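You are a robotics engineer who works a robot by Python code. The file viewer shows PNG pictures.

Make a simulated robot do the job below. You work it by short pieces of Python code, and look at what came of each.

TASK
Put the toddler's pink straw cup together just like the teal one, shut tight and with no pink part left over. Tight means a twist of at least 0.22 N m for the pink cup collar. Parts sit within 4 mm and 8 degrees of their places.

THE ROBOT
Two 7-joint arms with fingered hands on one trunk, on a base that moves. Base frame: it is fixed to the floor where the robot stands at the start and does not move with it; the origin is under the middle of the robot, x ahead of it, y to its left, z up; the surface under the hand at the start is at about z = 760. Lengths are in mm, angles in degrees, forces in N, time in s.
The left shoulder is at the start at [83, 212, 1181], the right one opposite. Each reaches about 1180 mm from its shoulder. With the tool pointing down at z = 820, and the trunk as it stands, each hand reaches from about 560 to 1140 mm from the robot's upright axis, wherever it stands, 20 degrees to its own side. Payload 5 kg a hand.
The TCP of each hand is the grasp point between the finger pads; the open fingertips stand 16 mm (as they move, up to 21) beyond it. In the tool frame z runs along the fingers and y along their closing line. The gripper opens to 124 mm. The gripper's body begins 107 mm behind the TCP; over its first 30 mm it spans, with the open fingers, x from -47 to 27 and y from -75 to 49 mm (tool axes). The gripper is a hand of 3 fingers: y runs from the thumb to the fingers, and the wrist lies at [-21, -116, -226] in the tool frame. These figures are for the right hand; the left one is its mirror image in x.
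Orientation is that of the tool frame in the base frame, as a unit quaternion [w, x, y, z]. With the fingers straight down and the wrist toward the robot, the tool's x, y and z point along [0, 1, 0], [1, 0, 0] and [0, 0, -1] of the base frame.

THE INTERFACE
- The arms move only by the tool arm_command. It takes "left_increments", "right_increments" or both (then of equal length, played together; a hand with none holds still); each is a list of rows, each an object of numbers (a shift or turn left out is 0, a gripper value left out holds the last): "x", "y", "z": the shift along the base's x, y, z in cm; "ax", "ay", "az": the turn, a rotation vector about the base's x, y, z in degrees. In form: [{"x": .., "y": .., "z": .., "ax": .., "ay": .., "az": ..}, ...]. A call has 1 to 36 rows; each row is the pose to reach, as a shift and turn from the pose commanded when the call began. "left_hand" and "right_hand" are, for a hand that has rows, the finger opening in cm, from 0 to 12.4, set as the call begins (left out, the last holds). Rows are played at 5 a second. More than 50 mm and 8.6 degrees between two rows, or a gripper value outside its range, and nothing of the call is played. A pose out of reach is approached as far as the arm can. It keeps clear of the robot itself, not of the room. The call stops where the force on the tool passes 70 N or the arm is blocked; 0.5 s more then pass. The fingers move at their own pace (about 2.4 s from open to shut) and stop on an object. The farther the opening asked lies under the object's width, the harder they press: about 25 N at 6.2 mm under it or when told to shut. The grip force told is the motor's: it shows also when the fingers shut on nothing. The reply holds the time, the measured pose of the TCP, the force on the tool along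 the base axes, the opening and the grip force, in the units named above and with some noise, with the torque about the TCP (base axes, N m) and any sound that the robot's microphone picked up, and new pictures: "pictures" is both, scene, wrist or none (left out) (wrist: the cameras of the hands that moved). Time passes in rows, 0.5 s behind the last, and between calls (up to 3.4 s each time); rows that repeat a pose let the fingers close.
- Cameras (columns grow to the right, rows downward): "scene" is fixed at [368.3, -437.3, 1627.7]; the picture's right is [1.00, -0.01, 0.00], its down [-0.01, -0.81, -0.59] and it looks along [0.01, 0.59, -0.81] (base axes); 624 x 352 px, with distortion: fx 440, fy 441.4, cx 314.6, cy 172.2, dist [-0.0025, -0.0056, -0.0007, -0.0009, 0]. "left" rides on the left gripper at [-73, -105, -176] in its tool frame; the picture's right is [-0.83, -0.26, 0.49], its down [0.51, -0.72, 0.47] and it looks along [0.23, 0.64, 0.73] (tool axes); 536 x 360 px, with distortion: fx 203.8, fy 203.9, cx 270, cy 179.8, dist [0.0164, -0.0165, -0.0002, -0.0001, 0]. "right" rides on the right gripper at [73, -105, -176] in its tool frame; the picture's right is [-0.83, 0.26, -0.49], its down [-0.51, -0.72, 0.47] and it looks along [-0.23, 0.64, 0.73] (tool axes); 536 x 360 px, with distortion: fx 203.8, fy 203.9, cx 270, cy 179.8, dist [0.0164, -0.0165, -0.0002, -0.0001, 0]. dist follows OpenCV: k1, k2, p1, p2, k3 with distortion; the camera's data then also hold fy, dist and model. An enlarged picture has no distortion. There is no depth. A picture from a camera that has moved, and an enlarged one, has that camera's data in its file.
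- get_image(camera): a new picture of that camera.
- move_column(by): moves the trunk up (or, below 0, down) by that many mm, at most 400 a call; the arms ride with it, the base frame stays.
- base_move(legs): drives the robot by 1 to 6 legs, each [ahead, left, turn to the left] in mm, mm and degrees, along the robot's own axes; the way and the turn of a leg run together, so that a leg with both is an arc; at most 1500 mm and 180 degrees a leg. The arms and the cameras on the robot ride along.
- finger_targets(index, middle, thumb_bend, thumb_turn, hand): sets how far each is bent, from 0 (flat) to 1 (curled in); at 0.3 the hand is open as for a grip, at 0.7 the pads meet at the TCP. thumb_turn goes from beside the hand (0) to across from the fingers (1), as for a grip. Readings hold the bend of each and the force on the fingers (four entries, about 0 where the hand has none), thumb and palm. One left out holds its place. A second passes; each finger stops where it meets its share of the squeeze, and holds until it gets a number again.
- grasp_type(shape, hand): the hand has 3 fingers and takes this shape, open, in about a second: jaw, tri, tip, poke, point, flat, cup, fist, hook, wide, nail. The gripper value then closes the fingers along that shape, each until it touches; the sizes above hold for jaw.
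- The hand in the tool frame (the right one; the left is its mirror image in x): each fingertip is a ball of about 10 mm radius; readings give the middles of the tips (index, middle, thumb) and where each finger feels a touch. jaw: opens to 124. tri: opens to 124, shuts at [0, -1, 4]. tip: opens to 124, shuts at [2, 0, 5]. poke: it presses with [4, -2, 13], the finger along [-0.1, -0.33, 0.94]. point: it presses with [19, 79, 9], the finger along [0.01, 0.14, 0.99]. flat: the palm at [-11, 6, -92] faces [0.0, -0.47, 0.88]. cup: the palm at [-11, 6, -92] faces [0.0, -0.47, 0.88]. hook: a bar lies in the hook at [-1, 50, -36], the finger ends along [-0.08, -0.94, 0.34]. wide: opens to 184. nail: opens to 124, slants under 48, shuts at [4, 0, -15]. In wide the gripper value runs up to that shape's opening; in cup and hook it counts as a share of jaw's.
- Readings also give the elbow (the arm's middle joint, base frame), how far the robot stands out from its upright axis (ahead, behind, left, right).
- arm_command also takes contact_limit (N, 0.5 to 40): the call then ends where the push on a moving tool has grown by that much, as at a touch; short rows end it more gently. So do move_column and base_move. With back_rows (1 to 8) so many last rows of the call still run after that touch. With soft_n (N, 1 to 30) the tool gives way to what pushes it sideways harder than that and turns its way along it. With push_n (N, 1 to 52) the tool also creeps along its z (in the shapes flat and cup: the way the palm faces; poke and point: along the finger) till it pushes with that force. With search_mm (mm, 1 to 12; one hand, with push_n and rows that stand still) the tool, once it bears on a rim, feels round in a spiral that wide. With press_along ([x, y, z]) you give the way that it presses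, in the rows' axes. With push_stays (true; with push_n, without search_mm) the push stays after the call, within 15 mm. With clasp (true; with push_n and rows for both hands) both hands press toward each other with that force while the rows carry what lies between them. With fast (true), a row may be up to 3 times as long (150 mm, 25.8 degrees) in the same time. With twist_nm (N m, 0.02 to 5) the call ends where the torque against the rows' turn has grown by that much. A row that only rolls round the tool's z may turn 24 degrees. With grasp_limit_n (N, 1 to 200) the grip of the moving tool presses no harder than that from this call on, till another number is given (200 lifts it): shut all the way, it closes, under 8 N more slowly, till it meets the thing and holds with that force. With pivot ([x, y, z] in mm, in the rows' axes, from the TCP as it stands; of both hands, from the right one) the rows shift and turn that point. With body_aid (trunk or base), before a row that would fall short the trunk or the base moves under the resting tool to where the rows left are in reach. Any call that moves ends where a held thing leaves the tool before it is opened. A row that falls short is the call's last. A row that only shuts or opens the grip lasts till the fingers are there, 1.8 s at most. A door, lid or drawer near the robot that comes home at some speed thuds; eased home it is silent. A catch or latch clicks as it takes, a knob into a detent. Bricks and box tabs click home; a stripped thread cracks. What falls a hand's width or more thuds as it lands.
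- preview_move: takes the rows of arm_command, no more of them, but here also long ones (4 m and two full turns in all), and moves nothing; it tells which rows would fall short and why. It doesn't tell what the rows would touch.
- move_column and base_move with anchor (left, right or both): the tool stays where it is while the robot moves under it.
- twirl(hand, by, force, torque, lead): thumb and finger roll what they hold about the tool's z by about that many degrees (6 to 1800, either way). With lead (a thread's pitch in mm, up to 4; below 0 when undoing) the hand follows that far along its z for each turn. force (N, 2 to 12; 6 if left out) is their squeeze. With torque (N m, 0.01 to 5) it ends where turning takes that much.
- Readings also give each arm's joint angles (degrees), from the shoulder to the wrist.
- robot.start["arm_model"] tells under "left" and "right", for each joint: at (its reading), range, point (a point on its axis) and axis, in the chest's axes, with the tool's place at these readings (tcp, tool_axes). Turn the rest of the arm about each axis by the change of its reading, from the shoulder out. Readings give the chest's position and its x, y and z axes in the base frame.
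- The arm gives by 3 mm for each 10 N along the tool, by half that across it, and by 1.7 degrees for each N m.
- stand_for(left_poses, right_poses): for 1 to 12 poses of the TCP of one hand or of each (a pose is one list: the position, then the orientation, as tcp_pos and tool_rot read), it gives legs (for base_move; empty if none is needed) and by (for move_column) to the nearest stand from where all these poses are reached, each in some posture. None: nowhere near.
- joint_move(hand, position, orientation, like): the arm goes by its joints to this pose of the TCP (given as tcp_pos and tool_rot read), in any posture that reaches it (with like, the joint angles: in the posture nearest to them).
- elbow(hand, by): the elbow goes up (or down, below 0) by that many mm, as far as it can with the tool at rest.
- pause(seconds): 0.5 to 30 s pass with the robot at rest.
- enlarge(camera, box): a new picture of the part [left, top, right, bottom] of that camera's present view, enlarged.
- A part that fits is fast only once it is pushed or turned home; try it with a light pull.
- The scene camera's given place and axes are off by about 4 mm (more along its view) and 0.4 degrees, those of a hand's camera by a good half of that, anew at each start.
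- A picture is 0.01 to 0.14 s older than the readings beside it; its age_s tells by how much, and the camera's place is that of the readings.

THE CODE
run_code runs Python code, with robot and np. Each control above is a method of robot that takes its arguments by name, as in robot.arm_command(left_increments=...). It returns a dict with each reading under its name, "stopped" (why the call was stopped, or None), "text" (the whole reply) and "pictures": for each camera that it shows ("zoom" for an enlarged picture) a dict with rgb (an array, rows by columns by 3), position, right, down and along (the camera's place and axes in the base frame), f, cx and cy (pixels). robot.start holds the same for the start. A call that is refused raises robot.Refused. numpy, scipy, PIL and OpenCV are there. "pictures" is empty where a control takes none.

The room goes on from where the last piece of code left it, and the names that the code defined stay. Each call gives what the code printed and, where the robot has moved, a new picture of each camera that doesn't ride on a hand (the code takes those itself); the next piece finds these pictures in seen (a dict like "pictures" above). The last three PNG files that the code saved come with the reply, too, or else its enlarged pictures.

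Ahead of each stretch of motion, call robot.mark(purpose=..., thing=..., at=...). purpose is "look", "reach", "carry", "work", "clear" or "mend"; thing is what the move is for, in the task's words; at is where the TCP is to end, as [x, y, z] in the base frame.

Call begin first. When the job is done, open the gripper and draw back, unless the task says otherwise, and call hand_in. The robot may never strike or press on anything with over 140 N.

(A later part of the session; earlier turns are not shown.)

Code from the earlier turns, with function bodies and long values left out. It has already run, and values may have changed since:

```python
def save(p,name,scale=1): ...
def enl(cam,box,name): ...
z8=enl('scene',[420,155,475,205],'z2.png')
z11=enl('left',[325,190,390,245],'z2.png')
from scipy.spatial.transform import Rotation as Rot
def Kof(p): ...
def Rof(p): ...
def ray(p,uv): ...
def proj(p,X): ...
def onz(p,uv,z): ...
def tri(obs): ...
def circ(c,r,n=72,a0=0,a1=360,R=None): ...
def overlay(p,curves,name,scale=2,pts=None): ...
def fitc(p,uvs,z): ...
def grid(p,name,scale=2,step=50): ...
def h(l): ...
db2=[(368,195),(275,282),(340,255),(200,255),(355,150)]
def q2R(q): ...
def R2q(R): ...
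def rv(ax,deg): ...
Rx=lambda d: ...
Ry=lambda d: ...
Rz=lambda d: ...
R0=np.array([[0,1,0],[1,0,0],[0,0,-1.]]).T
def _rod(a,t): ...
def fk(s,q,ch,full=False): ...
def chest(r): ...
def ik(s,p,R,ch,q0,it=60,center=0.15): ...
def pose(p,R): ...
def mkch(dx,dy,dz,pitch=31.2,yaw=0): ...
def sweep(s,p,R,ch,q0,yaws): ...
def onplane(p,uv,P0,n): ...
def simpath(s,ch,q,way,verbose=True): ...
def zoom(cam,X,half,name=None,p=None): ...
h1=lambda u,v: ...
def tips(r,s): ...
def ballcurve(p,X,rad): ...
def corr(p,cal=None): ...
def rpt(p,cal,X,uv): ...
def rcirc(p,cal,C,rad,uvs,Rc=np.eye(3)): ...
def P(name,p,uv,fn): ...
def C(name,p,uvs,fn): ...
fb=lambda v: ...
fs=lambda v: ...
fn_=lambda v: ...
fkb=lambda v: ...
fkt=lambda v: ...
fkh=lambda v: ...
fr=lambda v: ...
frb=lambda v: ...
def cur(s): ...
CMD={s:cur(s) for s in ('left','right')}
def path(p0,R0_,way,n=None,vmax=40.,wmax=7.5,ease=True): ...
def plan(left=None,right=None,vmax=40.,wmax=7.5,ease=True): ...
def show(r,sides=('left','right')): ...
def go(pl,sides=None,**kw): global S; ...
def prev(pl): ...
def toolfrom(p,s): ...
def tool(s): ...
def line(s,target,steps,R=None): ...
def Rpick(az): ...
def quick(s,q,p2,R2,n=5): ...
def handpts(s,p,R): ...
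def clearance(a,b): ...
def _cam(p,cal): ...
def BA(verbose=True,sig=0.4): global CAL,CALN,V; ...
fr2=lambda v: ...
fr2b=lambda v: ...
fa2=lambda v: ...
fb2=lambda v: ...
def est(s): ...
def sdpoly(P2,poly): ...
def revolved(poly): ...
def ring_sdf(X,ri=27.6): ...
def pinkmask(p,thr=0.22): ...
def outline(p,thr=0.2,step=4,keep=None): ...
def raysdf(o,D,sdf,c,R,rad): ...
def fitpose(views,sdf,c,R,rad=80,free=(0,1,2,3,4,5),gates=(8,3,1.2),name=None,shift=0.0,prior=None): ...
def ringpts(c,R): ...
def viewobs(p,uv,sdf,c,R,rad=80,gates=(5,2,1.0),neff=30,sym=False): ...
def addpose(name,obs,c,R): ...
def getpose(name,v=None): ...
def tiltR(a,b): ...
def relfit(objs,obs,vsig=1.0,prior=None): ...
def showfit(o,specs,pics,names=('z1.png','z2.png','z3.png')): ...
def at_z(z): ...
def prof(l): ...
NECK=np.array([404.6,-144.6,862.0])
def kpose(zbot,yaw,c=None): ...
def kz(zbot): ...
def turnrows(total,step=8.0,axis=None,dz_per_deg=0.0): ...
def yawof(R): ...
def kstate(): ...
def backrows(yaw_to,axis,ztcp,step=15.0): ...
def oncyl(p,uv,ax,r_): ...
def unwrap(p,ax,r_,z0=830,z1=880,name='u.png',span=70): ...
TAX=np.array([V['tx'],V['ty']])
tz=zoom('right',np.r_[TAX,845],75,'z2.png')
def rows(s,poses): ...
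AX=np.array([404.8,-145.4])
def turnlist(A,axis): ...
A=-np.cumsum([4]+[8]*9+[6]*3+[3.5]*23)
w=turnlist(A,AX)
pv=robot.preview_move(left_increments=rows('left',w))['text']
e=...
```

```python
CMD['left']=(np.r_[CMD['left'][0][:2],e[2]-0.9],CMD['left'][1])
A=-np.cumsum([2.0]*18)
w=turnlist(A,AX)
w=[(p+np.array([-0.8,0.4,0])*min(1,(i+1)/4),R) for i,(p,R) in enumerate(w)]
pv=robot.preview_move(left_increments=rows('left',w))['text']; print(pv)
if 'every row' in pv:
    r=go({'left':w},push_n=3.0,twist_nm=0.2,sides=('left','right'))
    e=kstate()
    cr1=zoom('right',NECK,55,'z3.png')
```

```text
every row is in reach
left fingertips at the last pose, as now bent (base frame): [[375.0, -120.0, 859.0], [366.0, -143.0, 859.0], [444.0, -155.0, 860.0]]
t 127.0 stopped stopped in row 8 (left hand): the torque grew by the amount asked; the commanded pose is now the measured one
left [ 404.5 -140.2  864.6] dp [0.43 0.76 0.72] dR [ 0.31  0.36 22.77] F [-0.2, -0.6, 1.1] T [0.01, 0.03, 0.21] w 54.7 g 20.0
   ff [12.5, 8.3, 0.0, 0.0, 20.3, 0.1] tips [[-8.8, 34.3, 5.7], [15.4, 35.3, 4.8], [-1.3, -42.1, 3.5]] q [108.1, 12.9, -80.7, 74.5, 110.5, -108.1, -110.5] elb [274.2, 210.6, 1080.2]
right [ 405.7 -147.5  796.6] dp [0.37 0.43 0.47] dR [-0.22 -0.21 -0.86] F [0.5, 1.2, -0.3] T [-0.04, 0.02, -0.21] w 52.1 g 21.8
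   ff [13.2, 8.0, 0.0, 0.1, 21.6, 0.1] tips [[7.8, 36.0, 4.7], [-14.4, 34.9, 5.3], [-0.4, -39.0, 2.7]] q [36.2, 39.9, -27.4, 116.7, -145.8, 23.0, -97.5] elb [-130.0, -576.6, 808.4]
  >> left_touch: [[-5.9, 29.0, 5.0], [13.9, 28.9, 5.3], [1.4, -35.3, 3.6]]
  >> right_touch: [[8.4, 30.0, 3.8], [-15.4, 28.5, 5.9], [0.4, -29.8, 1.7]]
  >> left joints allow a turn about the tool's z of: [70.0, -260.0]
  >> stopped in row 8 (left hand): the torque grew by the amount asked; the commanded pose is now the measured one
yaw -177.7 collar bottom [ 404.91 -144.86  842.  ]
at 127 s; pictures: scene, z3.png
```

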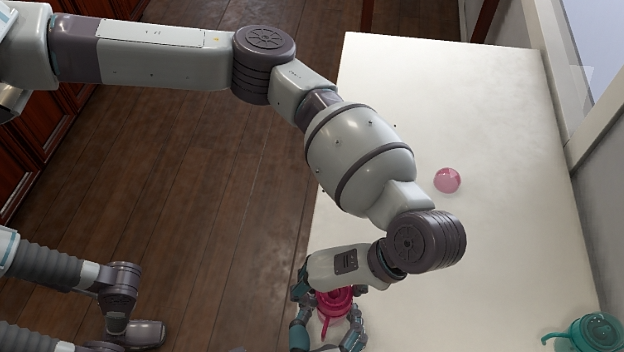

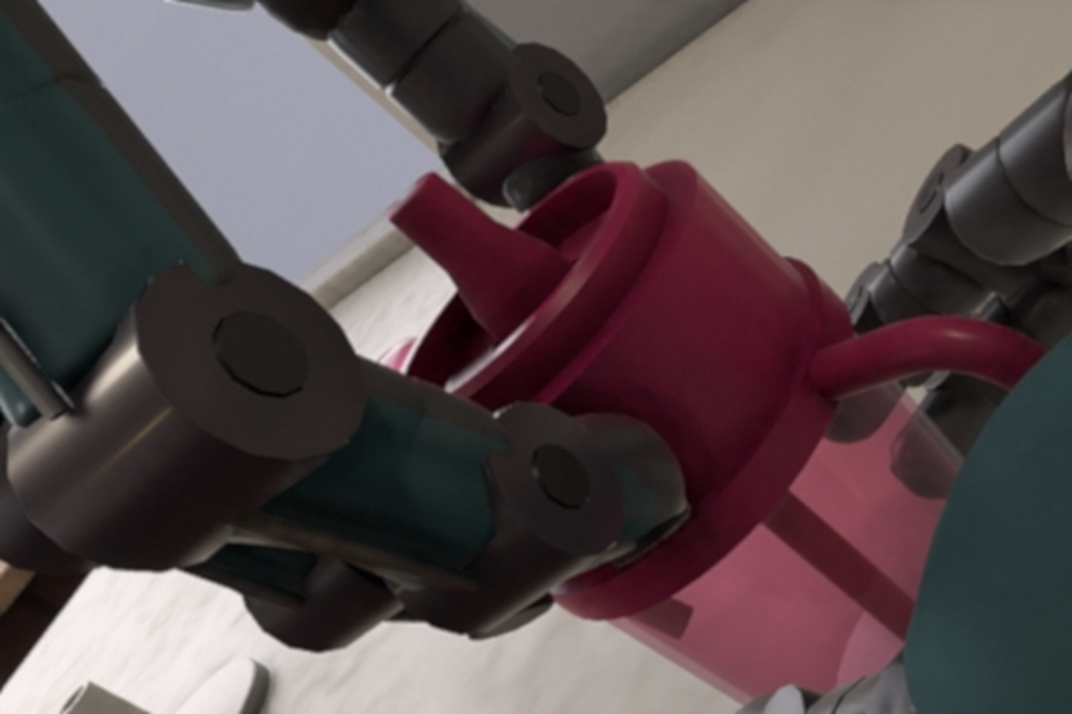

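```python
CMD['left']=(e.copy(),CMD['left'][1])
A=-np.cumsum([1.0]*12)
w=turnlist(A,AX)
r=go({'left':w},twist_nm=0.14,sides=('left','right'))
e=kstate()
```

```text
t 129.0 stopped stopped in row 5 (left hand): the torque grew by the amount asked; the commanded pose is now the measured one
left [ 404.7 -140.3  864.7] dp [0.97 0.7  0.87] dR [-0.11 -0.23  8.43] F [0.8, 0.0, -0.2] T [-0.01, 0.02, 0.32] w 54.0 g 20.0
   ff [12.1, 10.0, 0.1, 0.0, 21.5, 0.1] tips [[-8.8, 34.3, 5.7], [14.6, 35.2, 5.3], [-1.3, -42.1, 3.5]] q [113.8, 12.6, -89.7, 74.1, 116.4, -104.5, -115.7] elb [284.4, 207.6, 1116.2]
right [ 405.8 -147.7  796.5] dp [0.47 0.23 0.37] dR [-0.35 -0.21 -1.67] F [0.2, 0.0, 0.6] T [-0.03, 0.01, -0.32] w 52.0 g 22.1
   ff [12.9, 7.9, 0.1, 0.0, 21.8, 0.0] tips [[7.8, 36.0, 4.7], [-14.4, 34.9, 5.3], [0.6, -39.1, 3.4]] q [35.6, 39.1, -26.6, 117.1, -146.9, 23.7, -97.2] elb [-132.4, -571.2, 803.5]
  >> left_touch: [[-5.6, 28.8, 5.2], [14.1, 28.8, 4.8], [1.7, -35.2, 3.5]]
  >> right_touch: [[8.7, 30.4, 2.7], [-15.5, 28.5, 4.8], [0.1, -31.7, 2.3]]
  >> left joints allow a turn about the tool's z of: [60.0, -270.0]
  >> stopped in row 5 (left hand): the torque grew by the amount asked; the commanded pose is now the measured one
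yaw 178.7 collar bottom [ 405.1  -144.33  842.48]
at 129 s; pictures: scene
```

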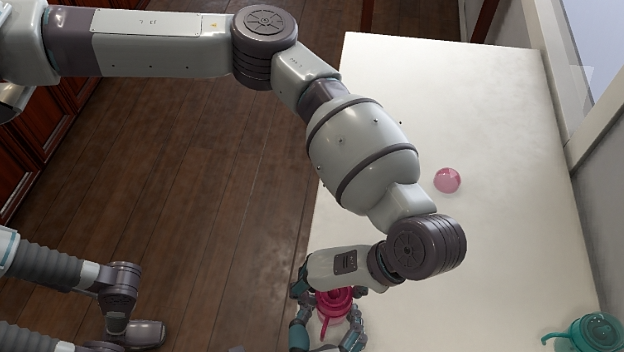

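```python
q=corr(tz); T0=np.r_[TAX,870]; v=T0-q['position']; v[2]=0; v/=np.linalg.norm(v); lat=np.array([v[1],-v[0],0])
X=onplane(q,h([(350,380),(322,330),(300,285),(296,245),(308,200),(345,148),(385,115),(430,99),(470,108),(505,137),(530,180),(546,203),(346,392),(557,193)]),T0,v); print(np.c_[(X-T0)@lat,X[:,2]].round(1).tolist())
dz=zoom('scene',[690,164,775],42,'z1.png')
print(fitc(corr(z8),[(211,190),(310,271),(240,240),(370,248),(392,215)],760),fitc(corr(z11),db2,760))
save(z11,'z2.png',2)
```

```text
[[-31.3, 870.6], [-29.9, 883.3], [-28.1, 894.0], [-23.6, 900.9], [-15.7, 906.0], [-2.5, 908.3], [8.7, 907.3], [18.7, 903.0], [24.8, 895.7], [27.8, 886.1], [27.5, 875.5], [27.7, 869.4], [-33.7, 869.2], [30.9, 869.4]]
(array([686.2, 163.6, 760. ]), np.float64(30.1), np.float64(0.63)) (array([684.1, 163.3, 760. ]), np.float64(29.0), np.float64(0.11))
at 129 s; pictures: z1.png, z2.png
```

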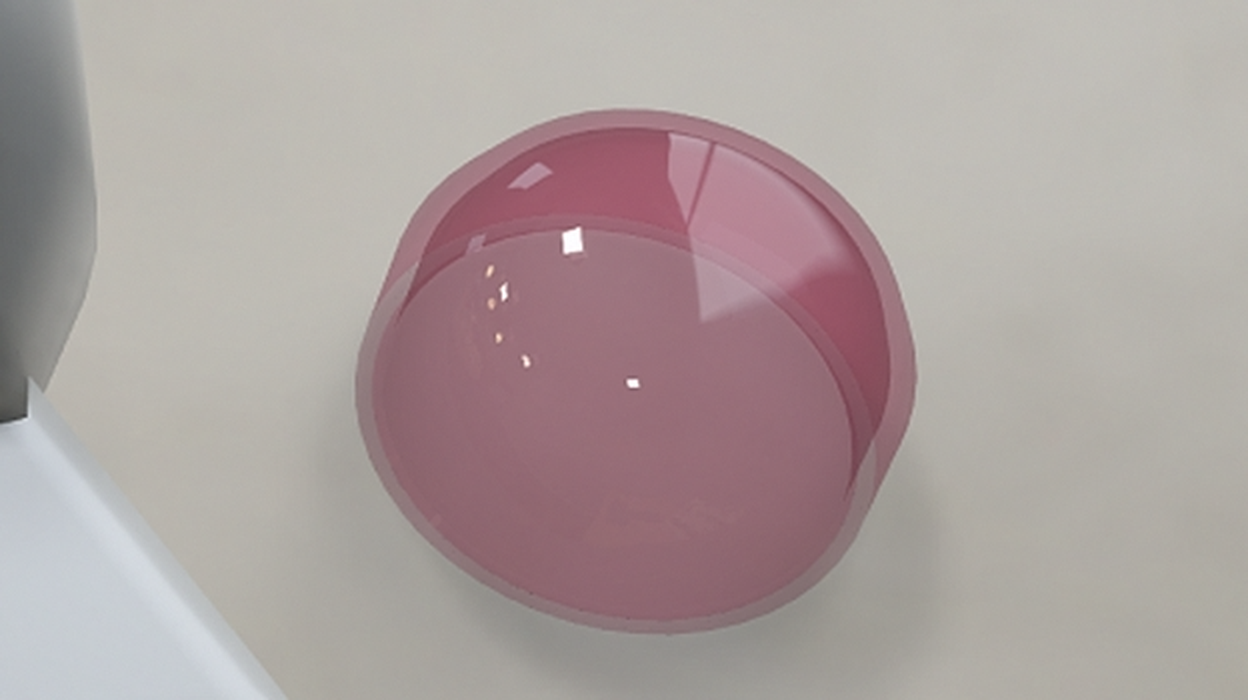

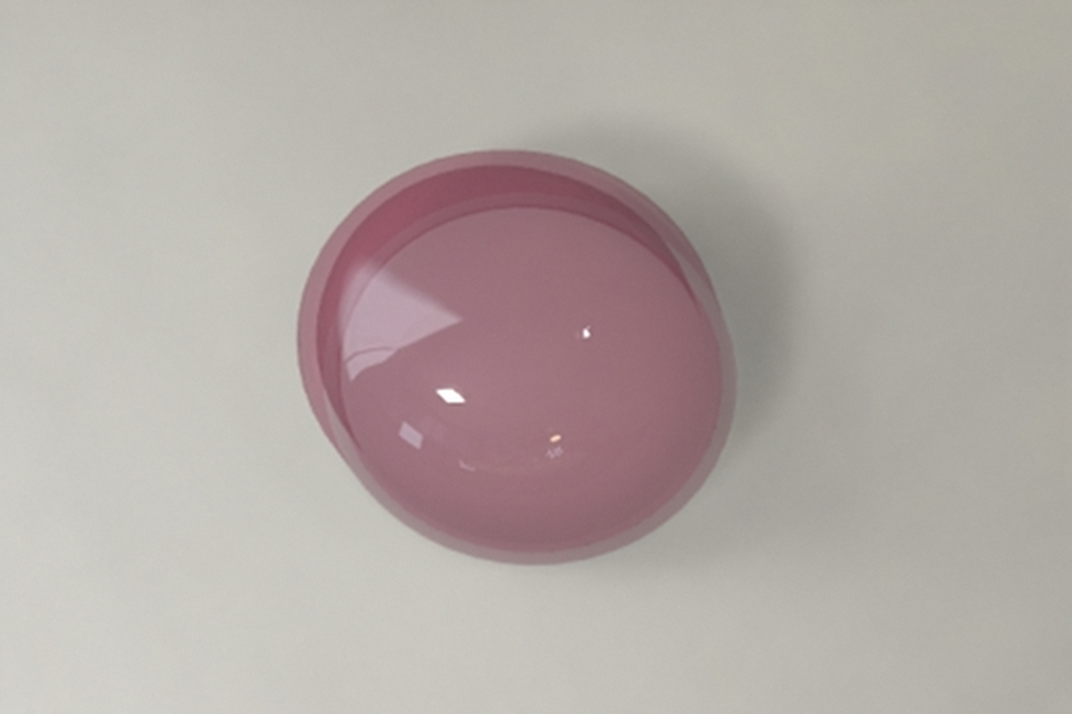

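```python
print(fitc(corr(dz),h([(355,385),(420,518),(540,610),(665,634),(780,603),(860,520),(400,280)]),760))
DM=np.array([685.3,163.5,760.]); RD=Rz(-55)@R0; dl=np.array([3.3,-1.8,19.8])
PD=DM-RD@dl
CMD['left']=(e.copy(),CMD['left'][1]); pc,Rc_=CMD['left']
w=[(pc,Rc_)]*2+path(pc,Rc_,[(pc+[0,0,55],Rz(8)@Rc_),(np.array([530,-10,925.]),Rz(-115)@R0),(PD+[-12,-12,85],Rz(-60)@R0),(PD+[0,0,45],RD),(PD,RD)],vmax=32,wmax=7.6)
print(np.array([x[0] for x in w]).round(0).tolist())
pv=robot.preview_move(left_increments=rows('left',w))['text']; print(pv)
```

```text
(array([686.6, 163.5, 760. ]), np.float64(30.2), np.float64(0.44))
[[403.0, -141.0, 864.0], [403.0, -141.0, 864.0], [403.0, -141.0, 882.0], [403.0, -141.0, 913.0], [405.0, -139.0, 920.0], [413.0, -130.0, 922.0], [428.0, -115.0, 923.0], [448.0, -95.0, 924.0], [470.0, -72.0, 924.0], [493.0, -48.0, 925.0], [516.0, -25.0, 925.0], [536.0, -4.0, 925.0], [557.0, 19.0, 923.0], [580.0, 45.0, 917.0], [604.0, 72.0, 910.0], [626.0, 98.0, 900.0], [647.0, 121.0, 888.0], [664.0, 140.0, 874.0], [677.0, 153.0, 855.0], [684.0, 160.0, 820.0], [684.0, 160.0, 794.0], [684.0, 160.0, 780.0]]
every row is in reach
left fingertips at the last pose, as now bent (base frame): [[696.0, 126.0, 775.0], [716.0, 140.0, 775.0], [659.0, 194.0, 776.0]]
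at 129 s; pictures: scene
```

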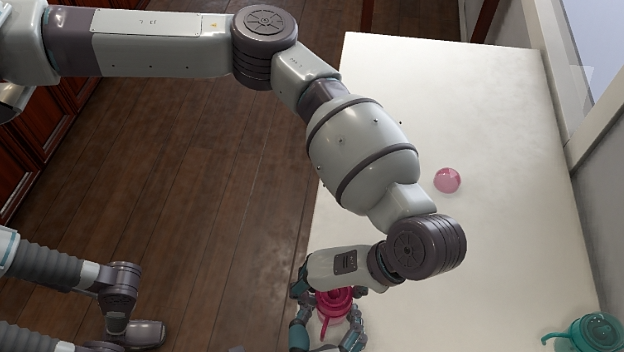

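```python
w=w[:-2]+[(PD+[0,0,z],RD) for z in (20,7,1)]
robot.mark(purpose='reach',thing='pink dome cap',at=[float(x) for x in PD.round()])
r=go({'left':w},left_hand=8.2,sides=('left','right'))
e=est('left'); print(e,(DM-e)@cur('left')[1])
d1=zoom('scene',DM+[0,0,20],60,'z1.png'); d2=zoom('left',DM+[0,0,20],50,'z2.png'); cr1=zoom('right',NECK,55,'z3.png')
```

```text
t 135.1 stopped None
left [682.9 159.4 783. ] dp [-0.73 -0.73  2.2 ] dR [-0.22 -0.07 -0.45] F [0.6, 0.1, 0.3] T [-0.04, 0.04, 0.01] w 83.4 g 0.1
   ff [0.0, 0.0, 0.0, 0.0, 0.0, 0.1] tips [[-8.6, 50.5, 5.1], [16.8, 49.4, 4.8], [-0.3, -52.0, 3.4]] q [108.1, 34.9, -87.5, 54.2, 111.0, -51.1, -47.0] elb [216.3, 383.2, 1087.8]
right [ 405.7 -147.8  796.8] dp [0.37 0.13 0.67] dR [-0.27 -0.2  -1.14] F [0.5, -0.6, 0.8] T [-0.03, 0.04, 0.01] w 52.0 g 22.1
   ff [14.0, 7.8, 0.1, 0.0, 21.0, 0.0] tips [[7.8, 36.0, 4.7], [-14.4, 34.9, 5.3], [-1.1, -38.7, 3.5]] q [36.0, 39.6, -27.2, 116.8, -146.1, 23.2, -97.4] elb [-130.5, -576.1, 805.2]
  >> right_touch: [[7.6, 30.2, 2.7], [-16.0, 27.6, 5.1], [0.8, -30.9, 1.5]]
  >> left joints allow a turn about the tool's z of: [30.0, -170.0]
[683.48 158.97 782.51] [ 4.09 -2.78 22.5 ]
at 135 s; pictures: scene, z1.png, z2.png, z3.png
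```

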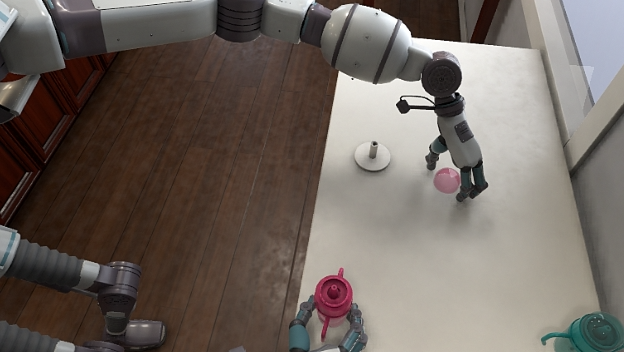

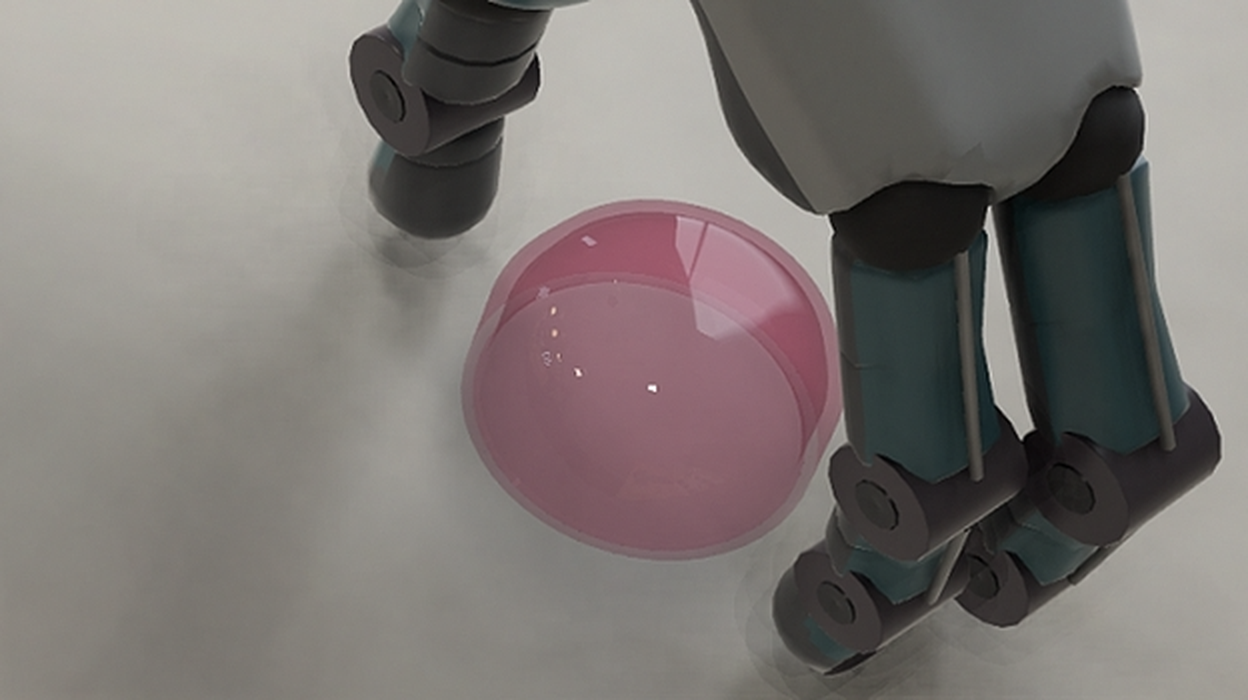

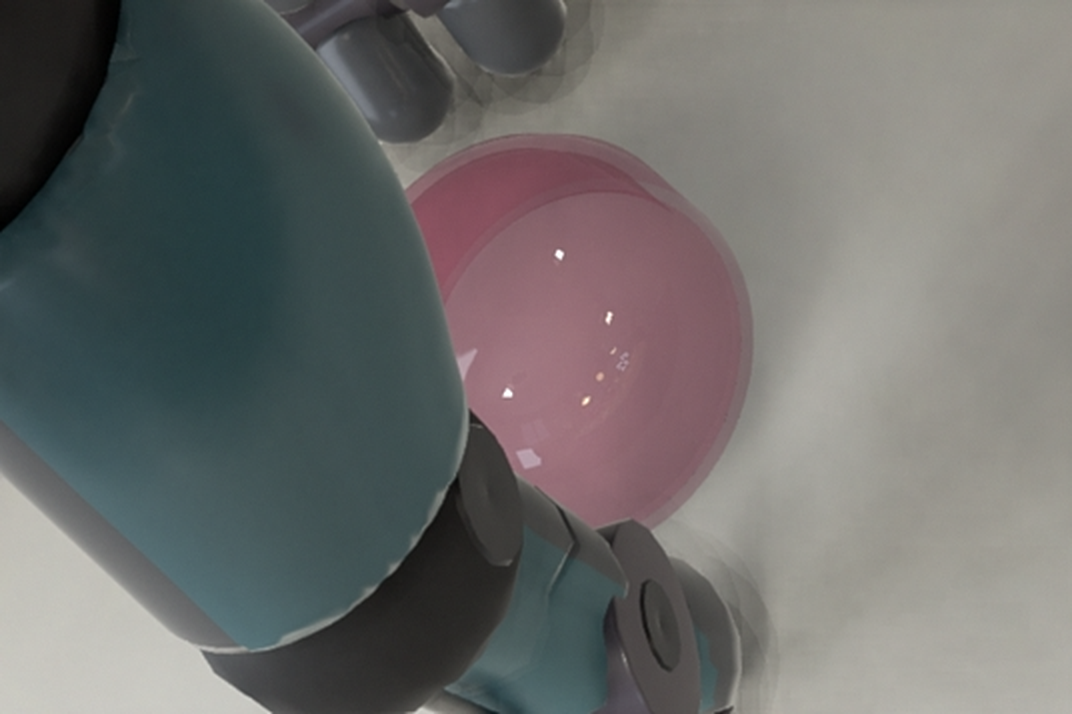

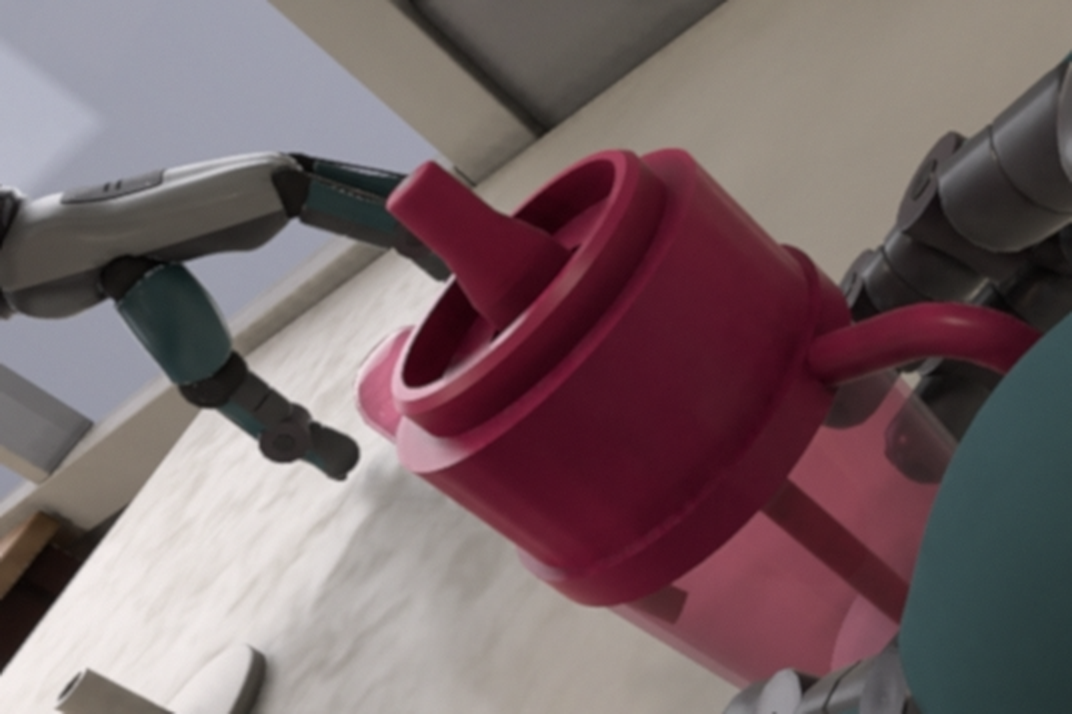

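```python
fc=fitc(corr(d2),h([(752,340),(720,225),(735,430),(680,505),(665,183)]),760); print(fc,(fc[0]-e)@cur('left')[1])
CMD['left']=(e.copy(),CMD['left'][1])
Pc=e+RD@np.array([0.6,-0.8,3.5])
r=go({'left':[(Pc,RD)]*7},left_hand=0.0,grasp_limit_n=18)
d1=zoom('scene',DM+[0,0,20],60,'z1.png'); d2=zoom('left',DM+[0,0,20],50,'z2.png')
e=est('left'); print(e)
```

```text
(array([687., 163., 760.]), np.float64(31.3), np.float64(0.2)) [ 5.21 -1.41 22.5 ]
t 137.0 stopped None
left [684.4 161.  778.7] dp [ 0.89  1.03 -0.31] dR [-0.22 -0.07 -0.45] F [0.4, 1.3, -0.1] T [-0.01, 0.0, -0.02] w 51.9 g 18.0
   ff [4.1, 3.8, 0.0, 0.0, 8.5, 0.0] tips [[-8.6, 32.4, 5.2], [15.8, 32.2, 5.0], [-0.6, -41.7, 4.4]] q [107.8, 34.7, -87.3, 53.7, 111.0, -51.1, -47.5] elb [217.5, 384.4, 1085.6]
  >> left_mean force: [0.03, 0.15, -0.29]
  >> left_touch: [[-5.3, 25.0, 4.4], [12.8, 25.1, 5.4], [1.9, -33.9, 4.2]]
  >> right_mean force: [-0.09, -0.37, 0.85]
  >> right_touch: [[7.9, 29.7, 2.7], [-15.2, 28.0, 4.8], [0.3, -30.8, 2.3]]
  >> left joints allow a turn about the tool's z of: [30.0, -160.0]
[684.81 160.34 778.66]
at 137 s; pictures: scene, z1.png, z2.png
```

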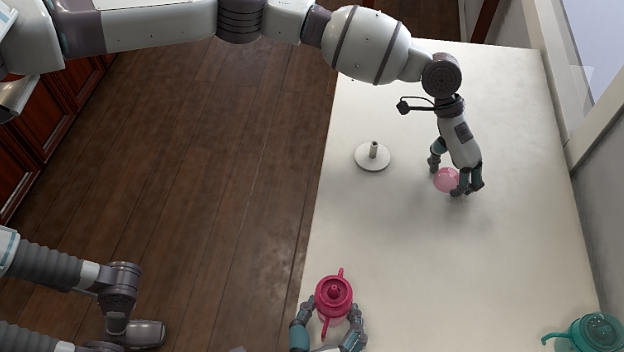

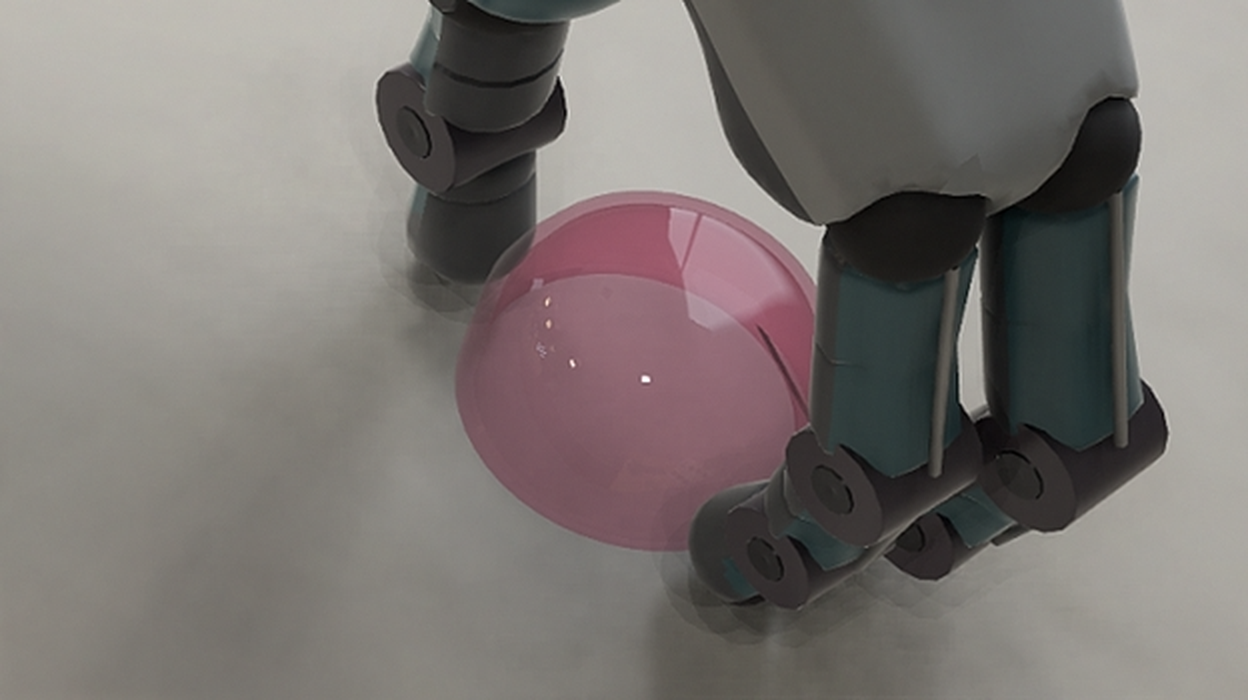

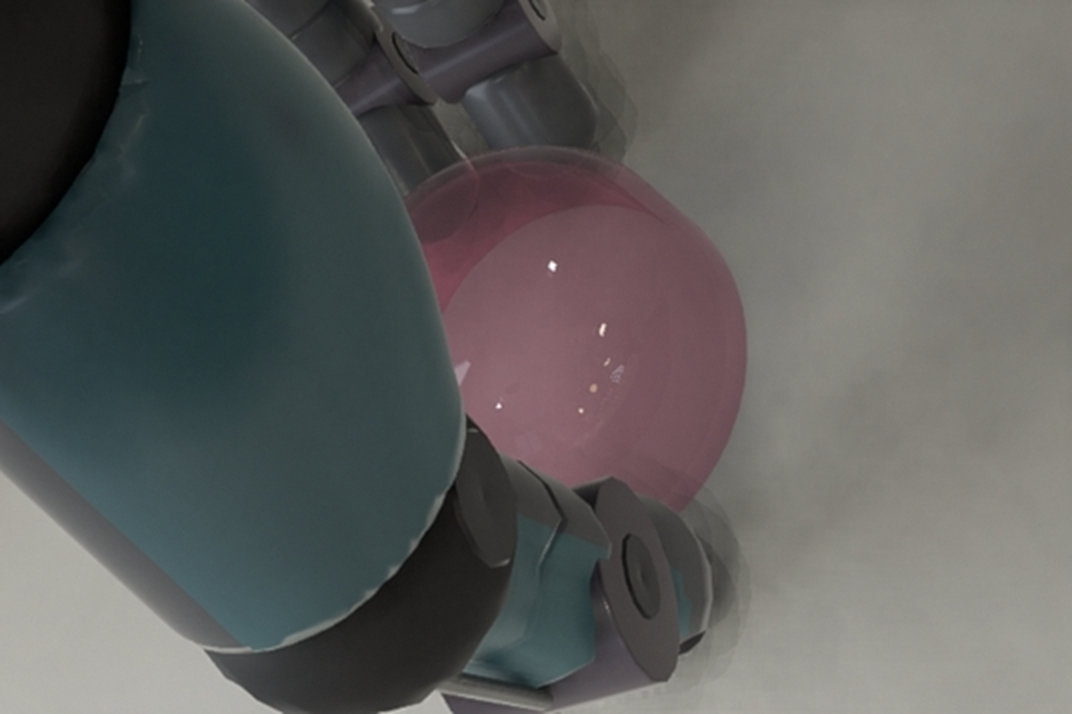

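```python
dl=np.array([3.7,-3.8,18.7]); RD2=Rz(-35)@R0
AX=np.array([405.0,-145.3])
def dpose(zb,R=RD2,ax=None): return (np.r_[AX if ax is None else ax,zb]-R@dl,R)
CMD['left']=(e.copy(),CMD['left'][1]); pc,Rc_=CMD['left']
w=[(pc+[0,0,3],Rc_),(pc+[0,0,10],Rc_)]+path(pc+[0,0,10],Rc_,[(pc+[-6,-6,50],Rc_),(pc+[-70,-78,125],Rz(-50)@R0),(dpose(915)[0]+[30,32,0],Rz(-37)@R0),dpose(910)],vmax=32)+[dpose(z) for z in (905,896,888,884,883)]
print(np.array([x[0] for x in w]).round(0).tolist())
pv=robot.preview_move(left_increments=rows('left',w))['text']; print(pv)
if 'every row' in pv:
    robot.mark(purpose='carry',thing='pink dome cap',at=[float(x) for x in dpose(869)[0].round()])
    r=go({'left':w})
    cs1=zoom('scene',NECK+[0,0,20],62,'z1.png'); cl1=zoom('left',NECK+[0,0,20],55,'z2.png'); cr1=zoom('right',NECK+[0,0,22],55,'z3.png')
```

```text
[[685.0, 160.0, 782.0], [685.0, 160.0, 789.0], [684.0, 159.0, 803.0], [679.0, 155.0, 828.0], [668.0, 142.0, 854.0], [650.0, 122.0, 878.0], [629.0, 99.0, 896.0], [609.0, 76.0, 906.0], [589.0, 53.0, 912.0], [568.0, 30.0, 918.0], [546.0, 5.0, 922.0], [524.0, -21.0, 926.0], [501.0, -46.0, 930.0], [478.0, -72.0, 932.0], [456.0, -97.0, 933.0], [433.0, -122.0, 934.0], [415.0, -141.0, 931.0], [406.0, -151.0, 929.0], [406.0, -151.0, 924.0], [406.0, -151.0, 915.0], [406.0, -151.0, 907.0], [406.0, -151.0, 903.0], [406.0, -151.0, 902.0]]
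every row is in reach
left fingertips at the last pose, as now bent (base frame): [[426.0, -176.0, 896.0], [440.0, -155.0, 896.0], [371.0, -126.0, 897.0]]
t 142.0 stopped None
left [ 404.9 -152.4  900.2] dp [-1.09 -1.89 -1.5 ] dR [ 0.05 -0.1  -0.49] F [-0.1, 0.0, 0.0] T [0.02, -0.02, 0.0] w 48.8 g 17.4
   ff [9.6, 8.8, 0.0, 0.0, 17.5, 0.0] tips [[-8.1, 30.4, 5.1], [15.8, 32.2, 5.0], [-0.9, -41.3, 4.1]] q [124.2, 32.0, -100.5, 115.0, 56.7, -58.3, 59.4] elb [237.1, 365.7, 1195.4]
  >> left_touch: [[-5.3, 25.4, 5.0], [13.9, 25.4, 5.5], [3.6, -33.4, 4.0]]
  >> right_touch: [[8.2, 29.9, 2.8], [-15.4, 27.6, 5.4], [0.5, -31.1, 2.5]]
  >> left joints allow a turn about the tool's z of: [210.0, -120.0]
at 142 s; pictures: scene, z1.png, z2.png, z3.png
```

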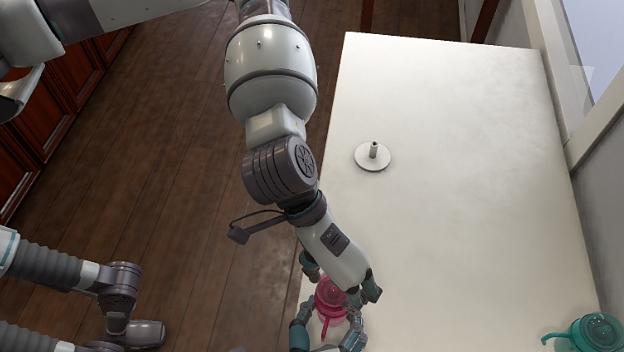

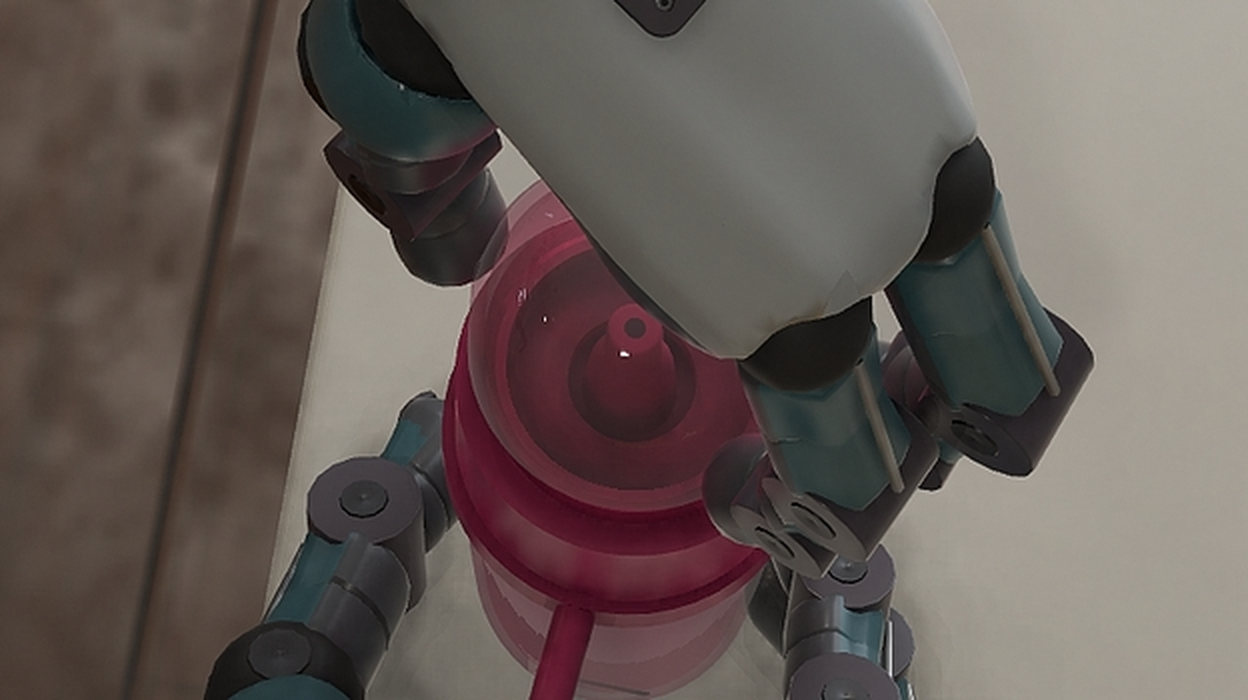

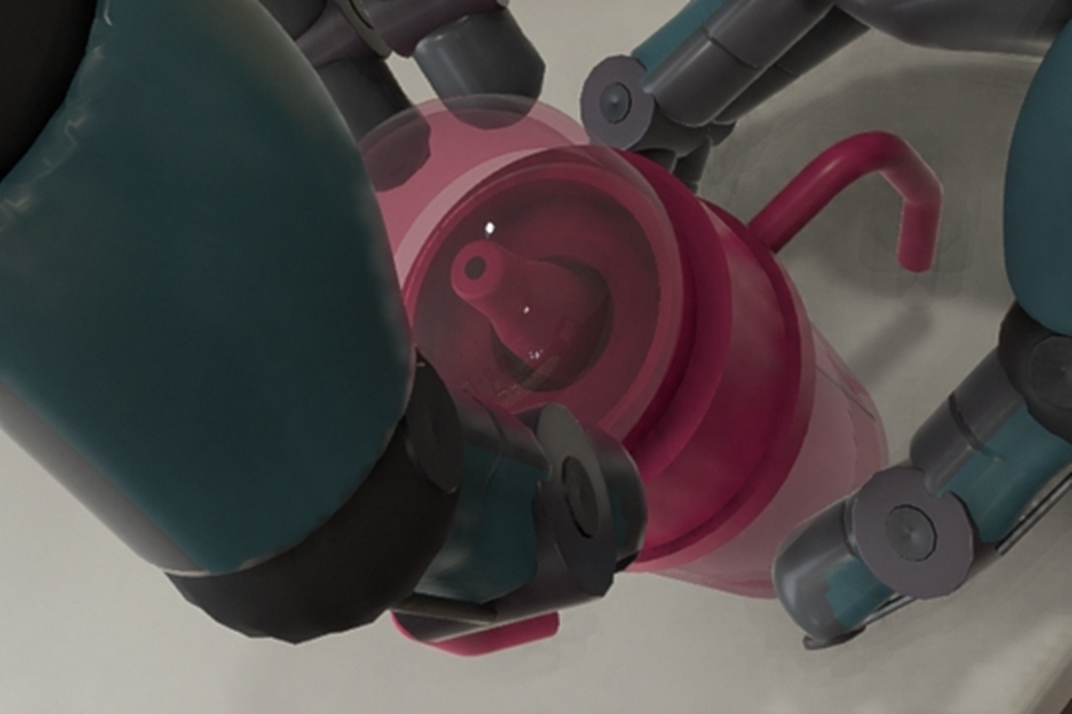

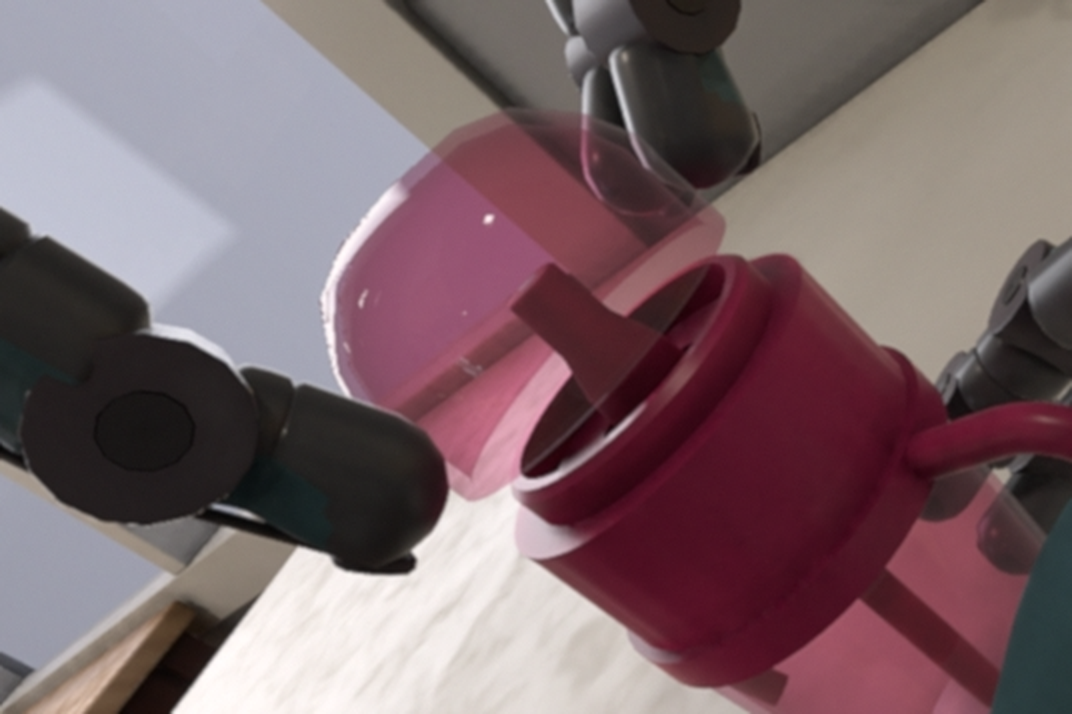

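```python
obs=[(cs1,'d',0,29.6,[(467,335),(480,400),(520,460),(580,499),(640,511),(690,503)]),(cs1,'k',0,32.9,[(456,375),(500,485),(630,557),(700,545)]),(cs1,'k',0,12,[(568,380),(632,442),(695,380)]),(cs1,'k',26.6,0,[(635,328)]),
(cl1,'d',0,29.6,[(684,280),(670,215),(620,155),(660,375),(630,428)]),(cl1,'k',0,32.9,[(732,290),(715,220),(660,165),(700,400),(650,475)]),(cl1,'k',0,12,[(612,310),(540,391)]),(cl1,'k',26.6,0,[(475,267)]),
(cr1,'d',0,29.6,[(724,228),(700,290),(630,378),(540,462),(480,497)]),(cr1,'k',0,32.9,[(785,254),(802,280),(720,400),(600,525),(540,559),(515,540)]),(cr1,'k',26.6,0,[(532,286)])]
o=relfit({'d':(np.r_[AX,882],[5,5,5,6,6]),'k':(np.r_[AX,868.7],[3,3,1,1,1])},obs)
showfit(o,[('d',0,29.6),('k',0,32.9),('d',0,27.6),('k',0,12)],[cs1,cl1,cr1])
e=est('left'); print(e,(o['d'][0]-e)@cur('left')[1])
```

```text
d [ 405.01 -146.56  881.07] tilt [-0.55  2.92] sd [0.72 0.64 0.87 0.76 0.88]
k [ 405.74 -147.32  869.64] tilt [0.63 1.31] sd [0.7  0.65 0.74 0.43 0.53]
view offs [-0.7  0.5 -0.1 -0.  -0.2  0.2  0.8 -0.5  0.7]
res [('s', 'd', 0, 0.6), ('s', 'k', 0, 1.0), ('s', 'k', 0, 0.3), ('s', 'k', 26.6, 1.0), ('l', 'd', 0, 0.3), ('l', 'k', 0, 1.3), ('l', 'k', 0, 0.6), ('l', 'k', 26.6, 0.2), ('r', 'd', 0, 0.2), ('r', 'k', 0, 1.8), ('r', 'k', 26.6, 0.2)]
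[ 405.47 -151.93  900.61] [ 4.07 -3.51 19.55]
at 142 s; pictures: z1.png, z2.png, z3.png
```

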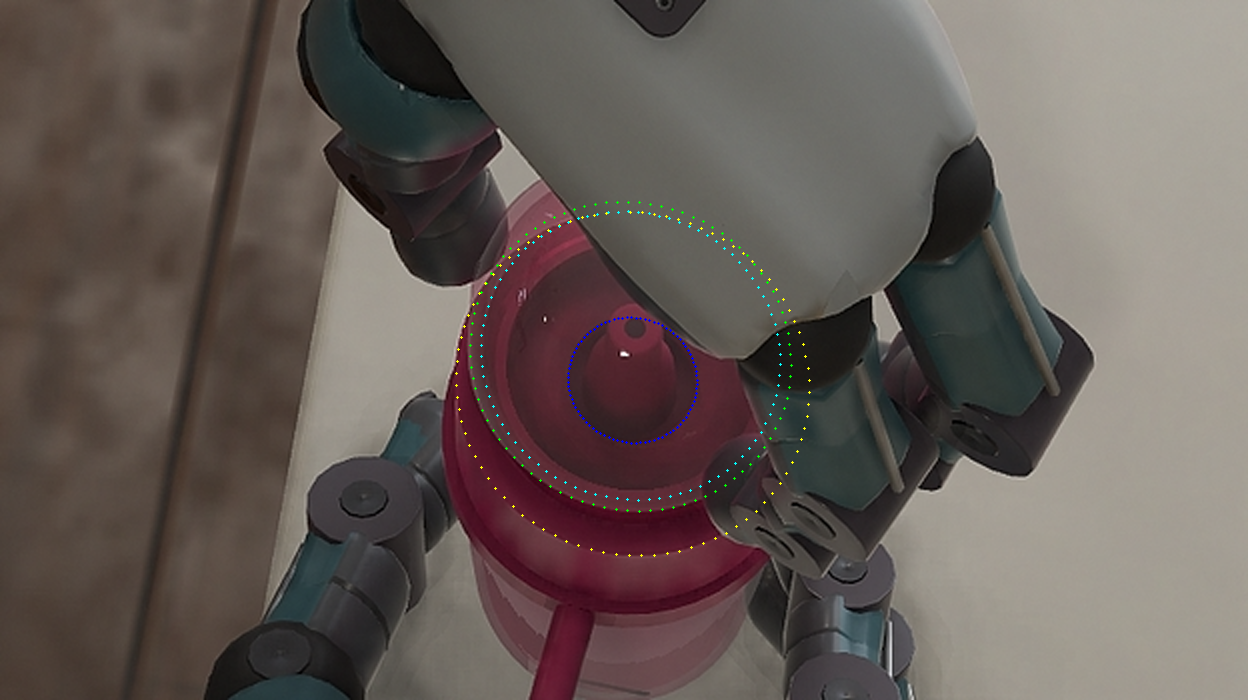

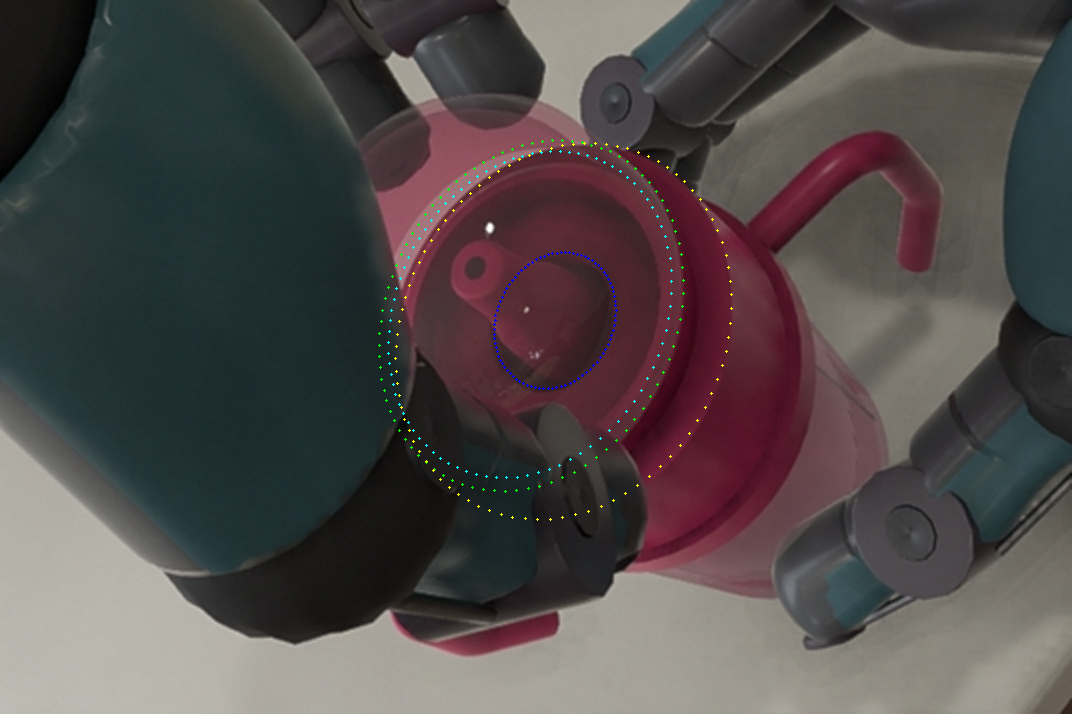

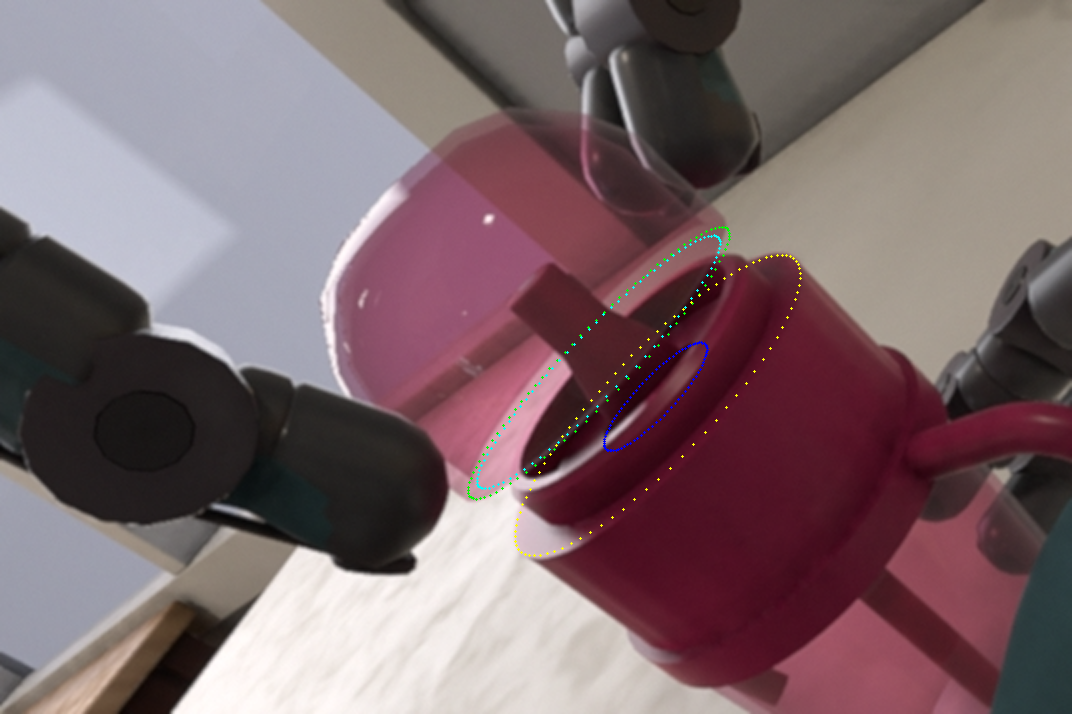

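```python
pc,Rc_=CMD['left']; dl=(o['d'][0]-e)@Rc_
RD3=tiltR(0.4,-1.2)@Rc_; ctr=pc+Rc_@dl+[0.6,-0.5,0]; zd=o['d'][0][2]
def dzp(z): return (ctr+[0,0,z-zd]-RD3@dl,RD3)
robot.mark(purpose='work',thing='pink dome cap',at=[float(x) for x in dzp(869)[0].round()])
r=go({'left':[dzp(z) for z in (880,878.5,877,875.5,874,872.5,871,870,869,868,867)]},contact_limit=4.0,sides=('left','right'))
e=est('left'); print('dome base',e+cur('left')[1]@dl)
cr1=zoom('right',NECK+[0,0,20],55,'z3.png'); cs1=zoom('scene',NECK+[0,0,20],62,'z1.png')
```

```text
t 144.2 stopped stopped in row 8 (left hand): the force on the tool changed by as much as was asked; the commanded pose now lies on the row's line, as far along as the tool got
left [ 405.2 -151.2  892.7] dp [-0.98 -0.05  5.1 ] dR [ 0.09  0.03 -0.59] F [-0.3, -0.7, -0.2] T [0.02, 0.0, -0.03] w 48.0 g 18.0
   ff [9.0, 8.3, 0.0, 0.0, 16.7, 0.0] tips [[-8.5, 31.0, 5.1], [15.8, 32.2, 5.0], [-0.6, -40.2, 3.6]] q [123.3, 31.9, -100.8, 115.4, 54.2, -58.7, 60.2] elb [235.4, 362.8, 1191.1]
right [ 405.7 -147.6  796.6] dp [0.37 0.33 0.47] dR [-0.27 -0.2  -1.14] F [-0.6, 1.7, 0.8] T [-0.03, 0.03, 0.01] w 51.4 g 22.2
   ff [14.3, 7.4, 0.0, 0.0, 20.8, 0.0] tips [[7.8, 36.0, 4.7], [-14.4, 34.9, 5.3], [0.1, -39.1, 4.0]] q [36.0, 39.6, -27.2, 116.8, -146.2, 23.2, -97.5] elb [-133.5, -574.7, 805.2]
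  >> left_touch: [[-6.4, 24.9, 4.9], [14.6, 25.8, 5.5], [2.1, -34.2, 4.2]]
  >> right_touch: [[7.7, 30.1, 3.0], [-14.8, 28.3, 6.4], [-0.4, -31.0, 2.5]]
  >> left joints allow a turn about the tool's z of: [210.0, -120.0]
  >> stopped in row 8 (left hand): the force on the tool changed by as much as was asked; the commanded pose now lies on the row's line, as far along as the tool got
dome base [ 405.4  -145.7   872.15]
at 144 s; pictures: scene, z3.png, z1.png
```

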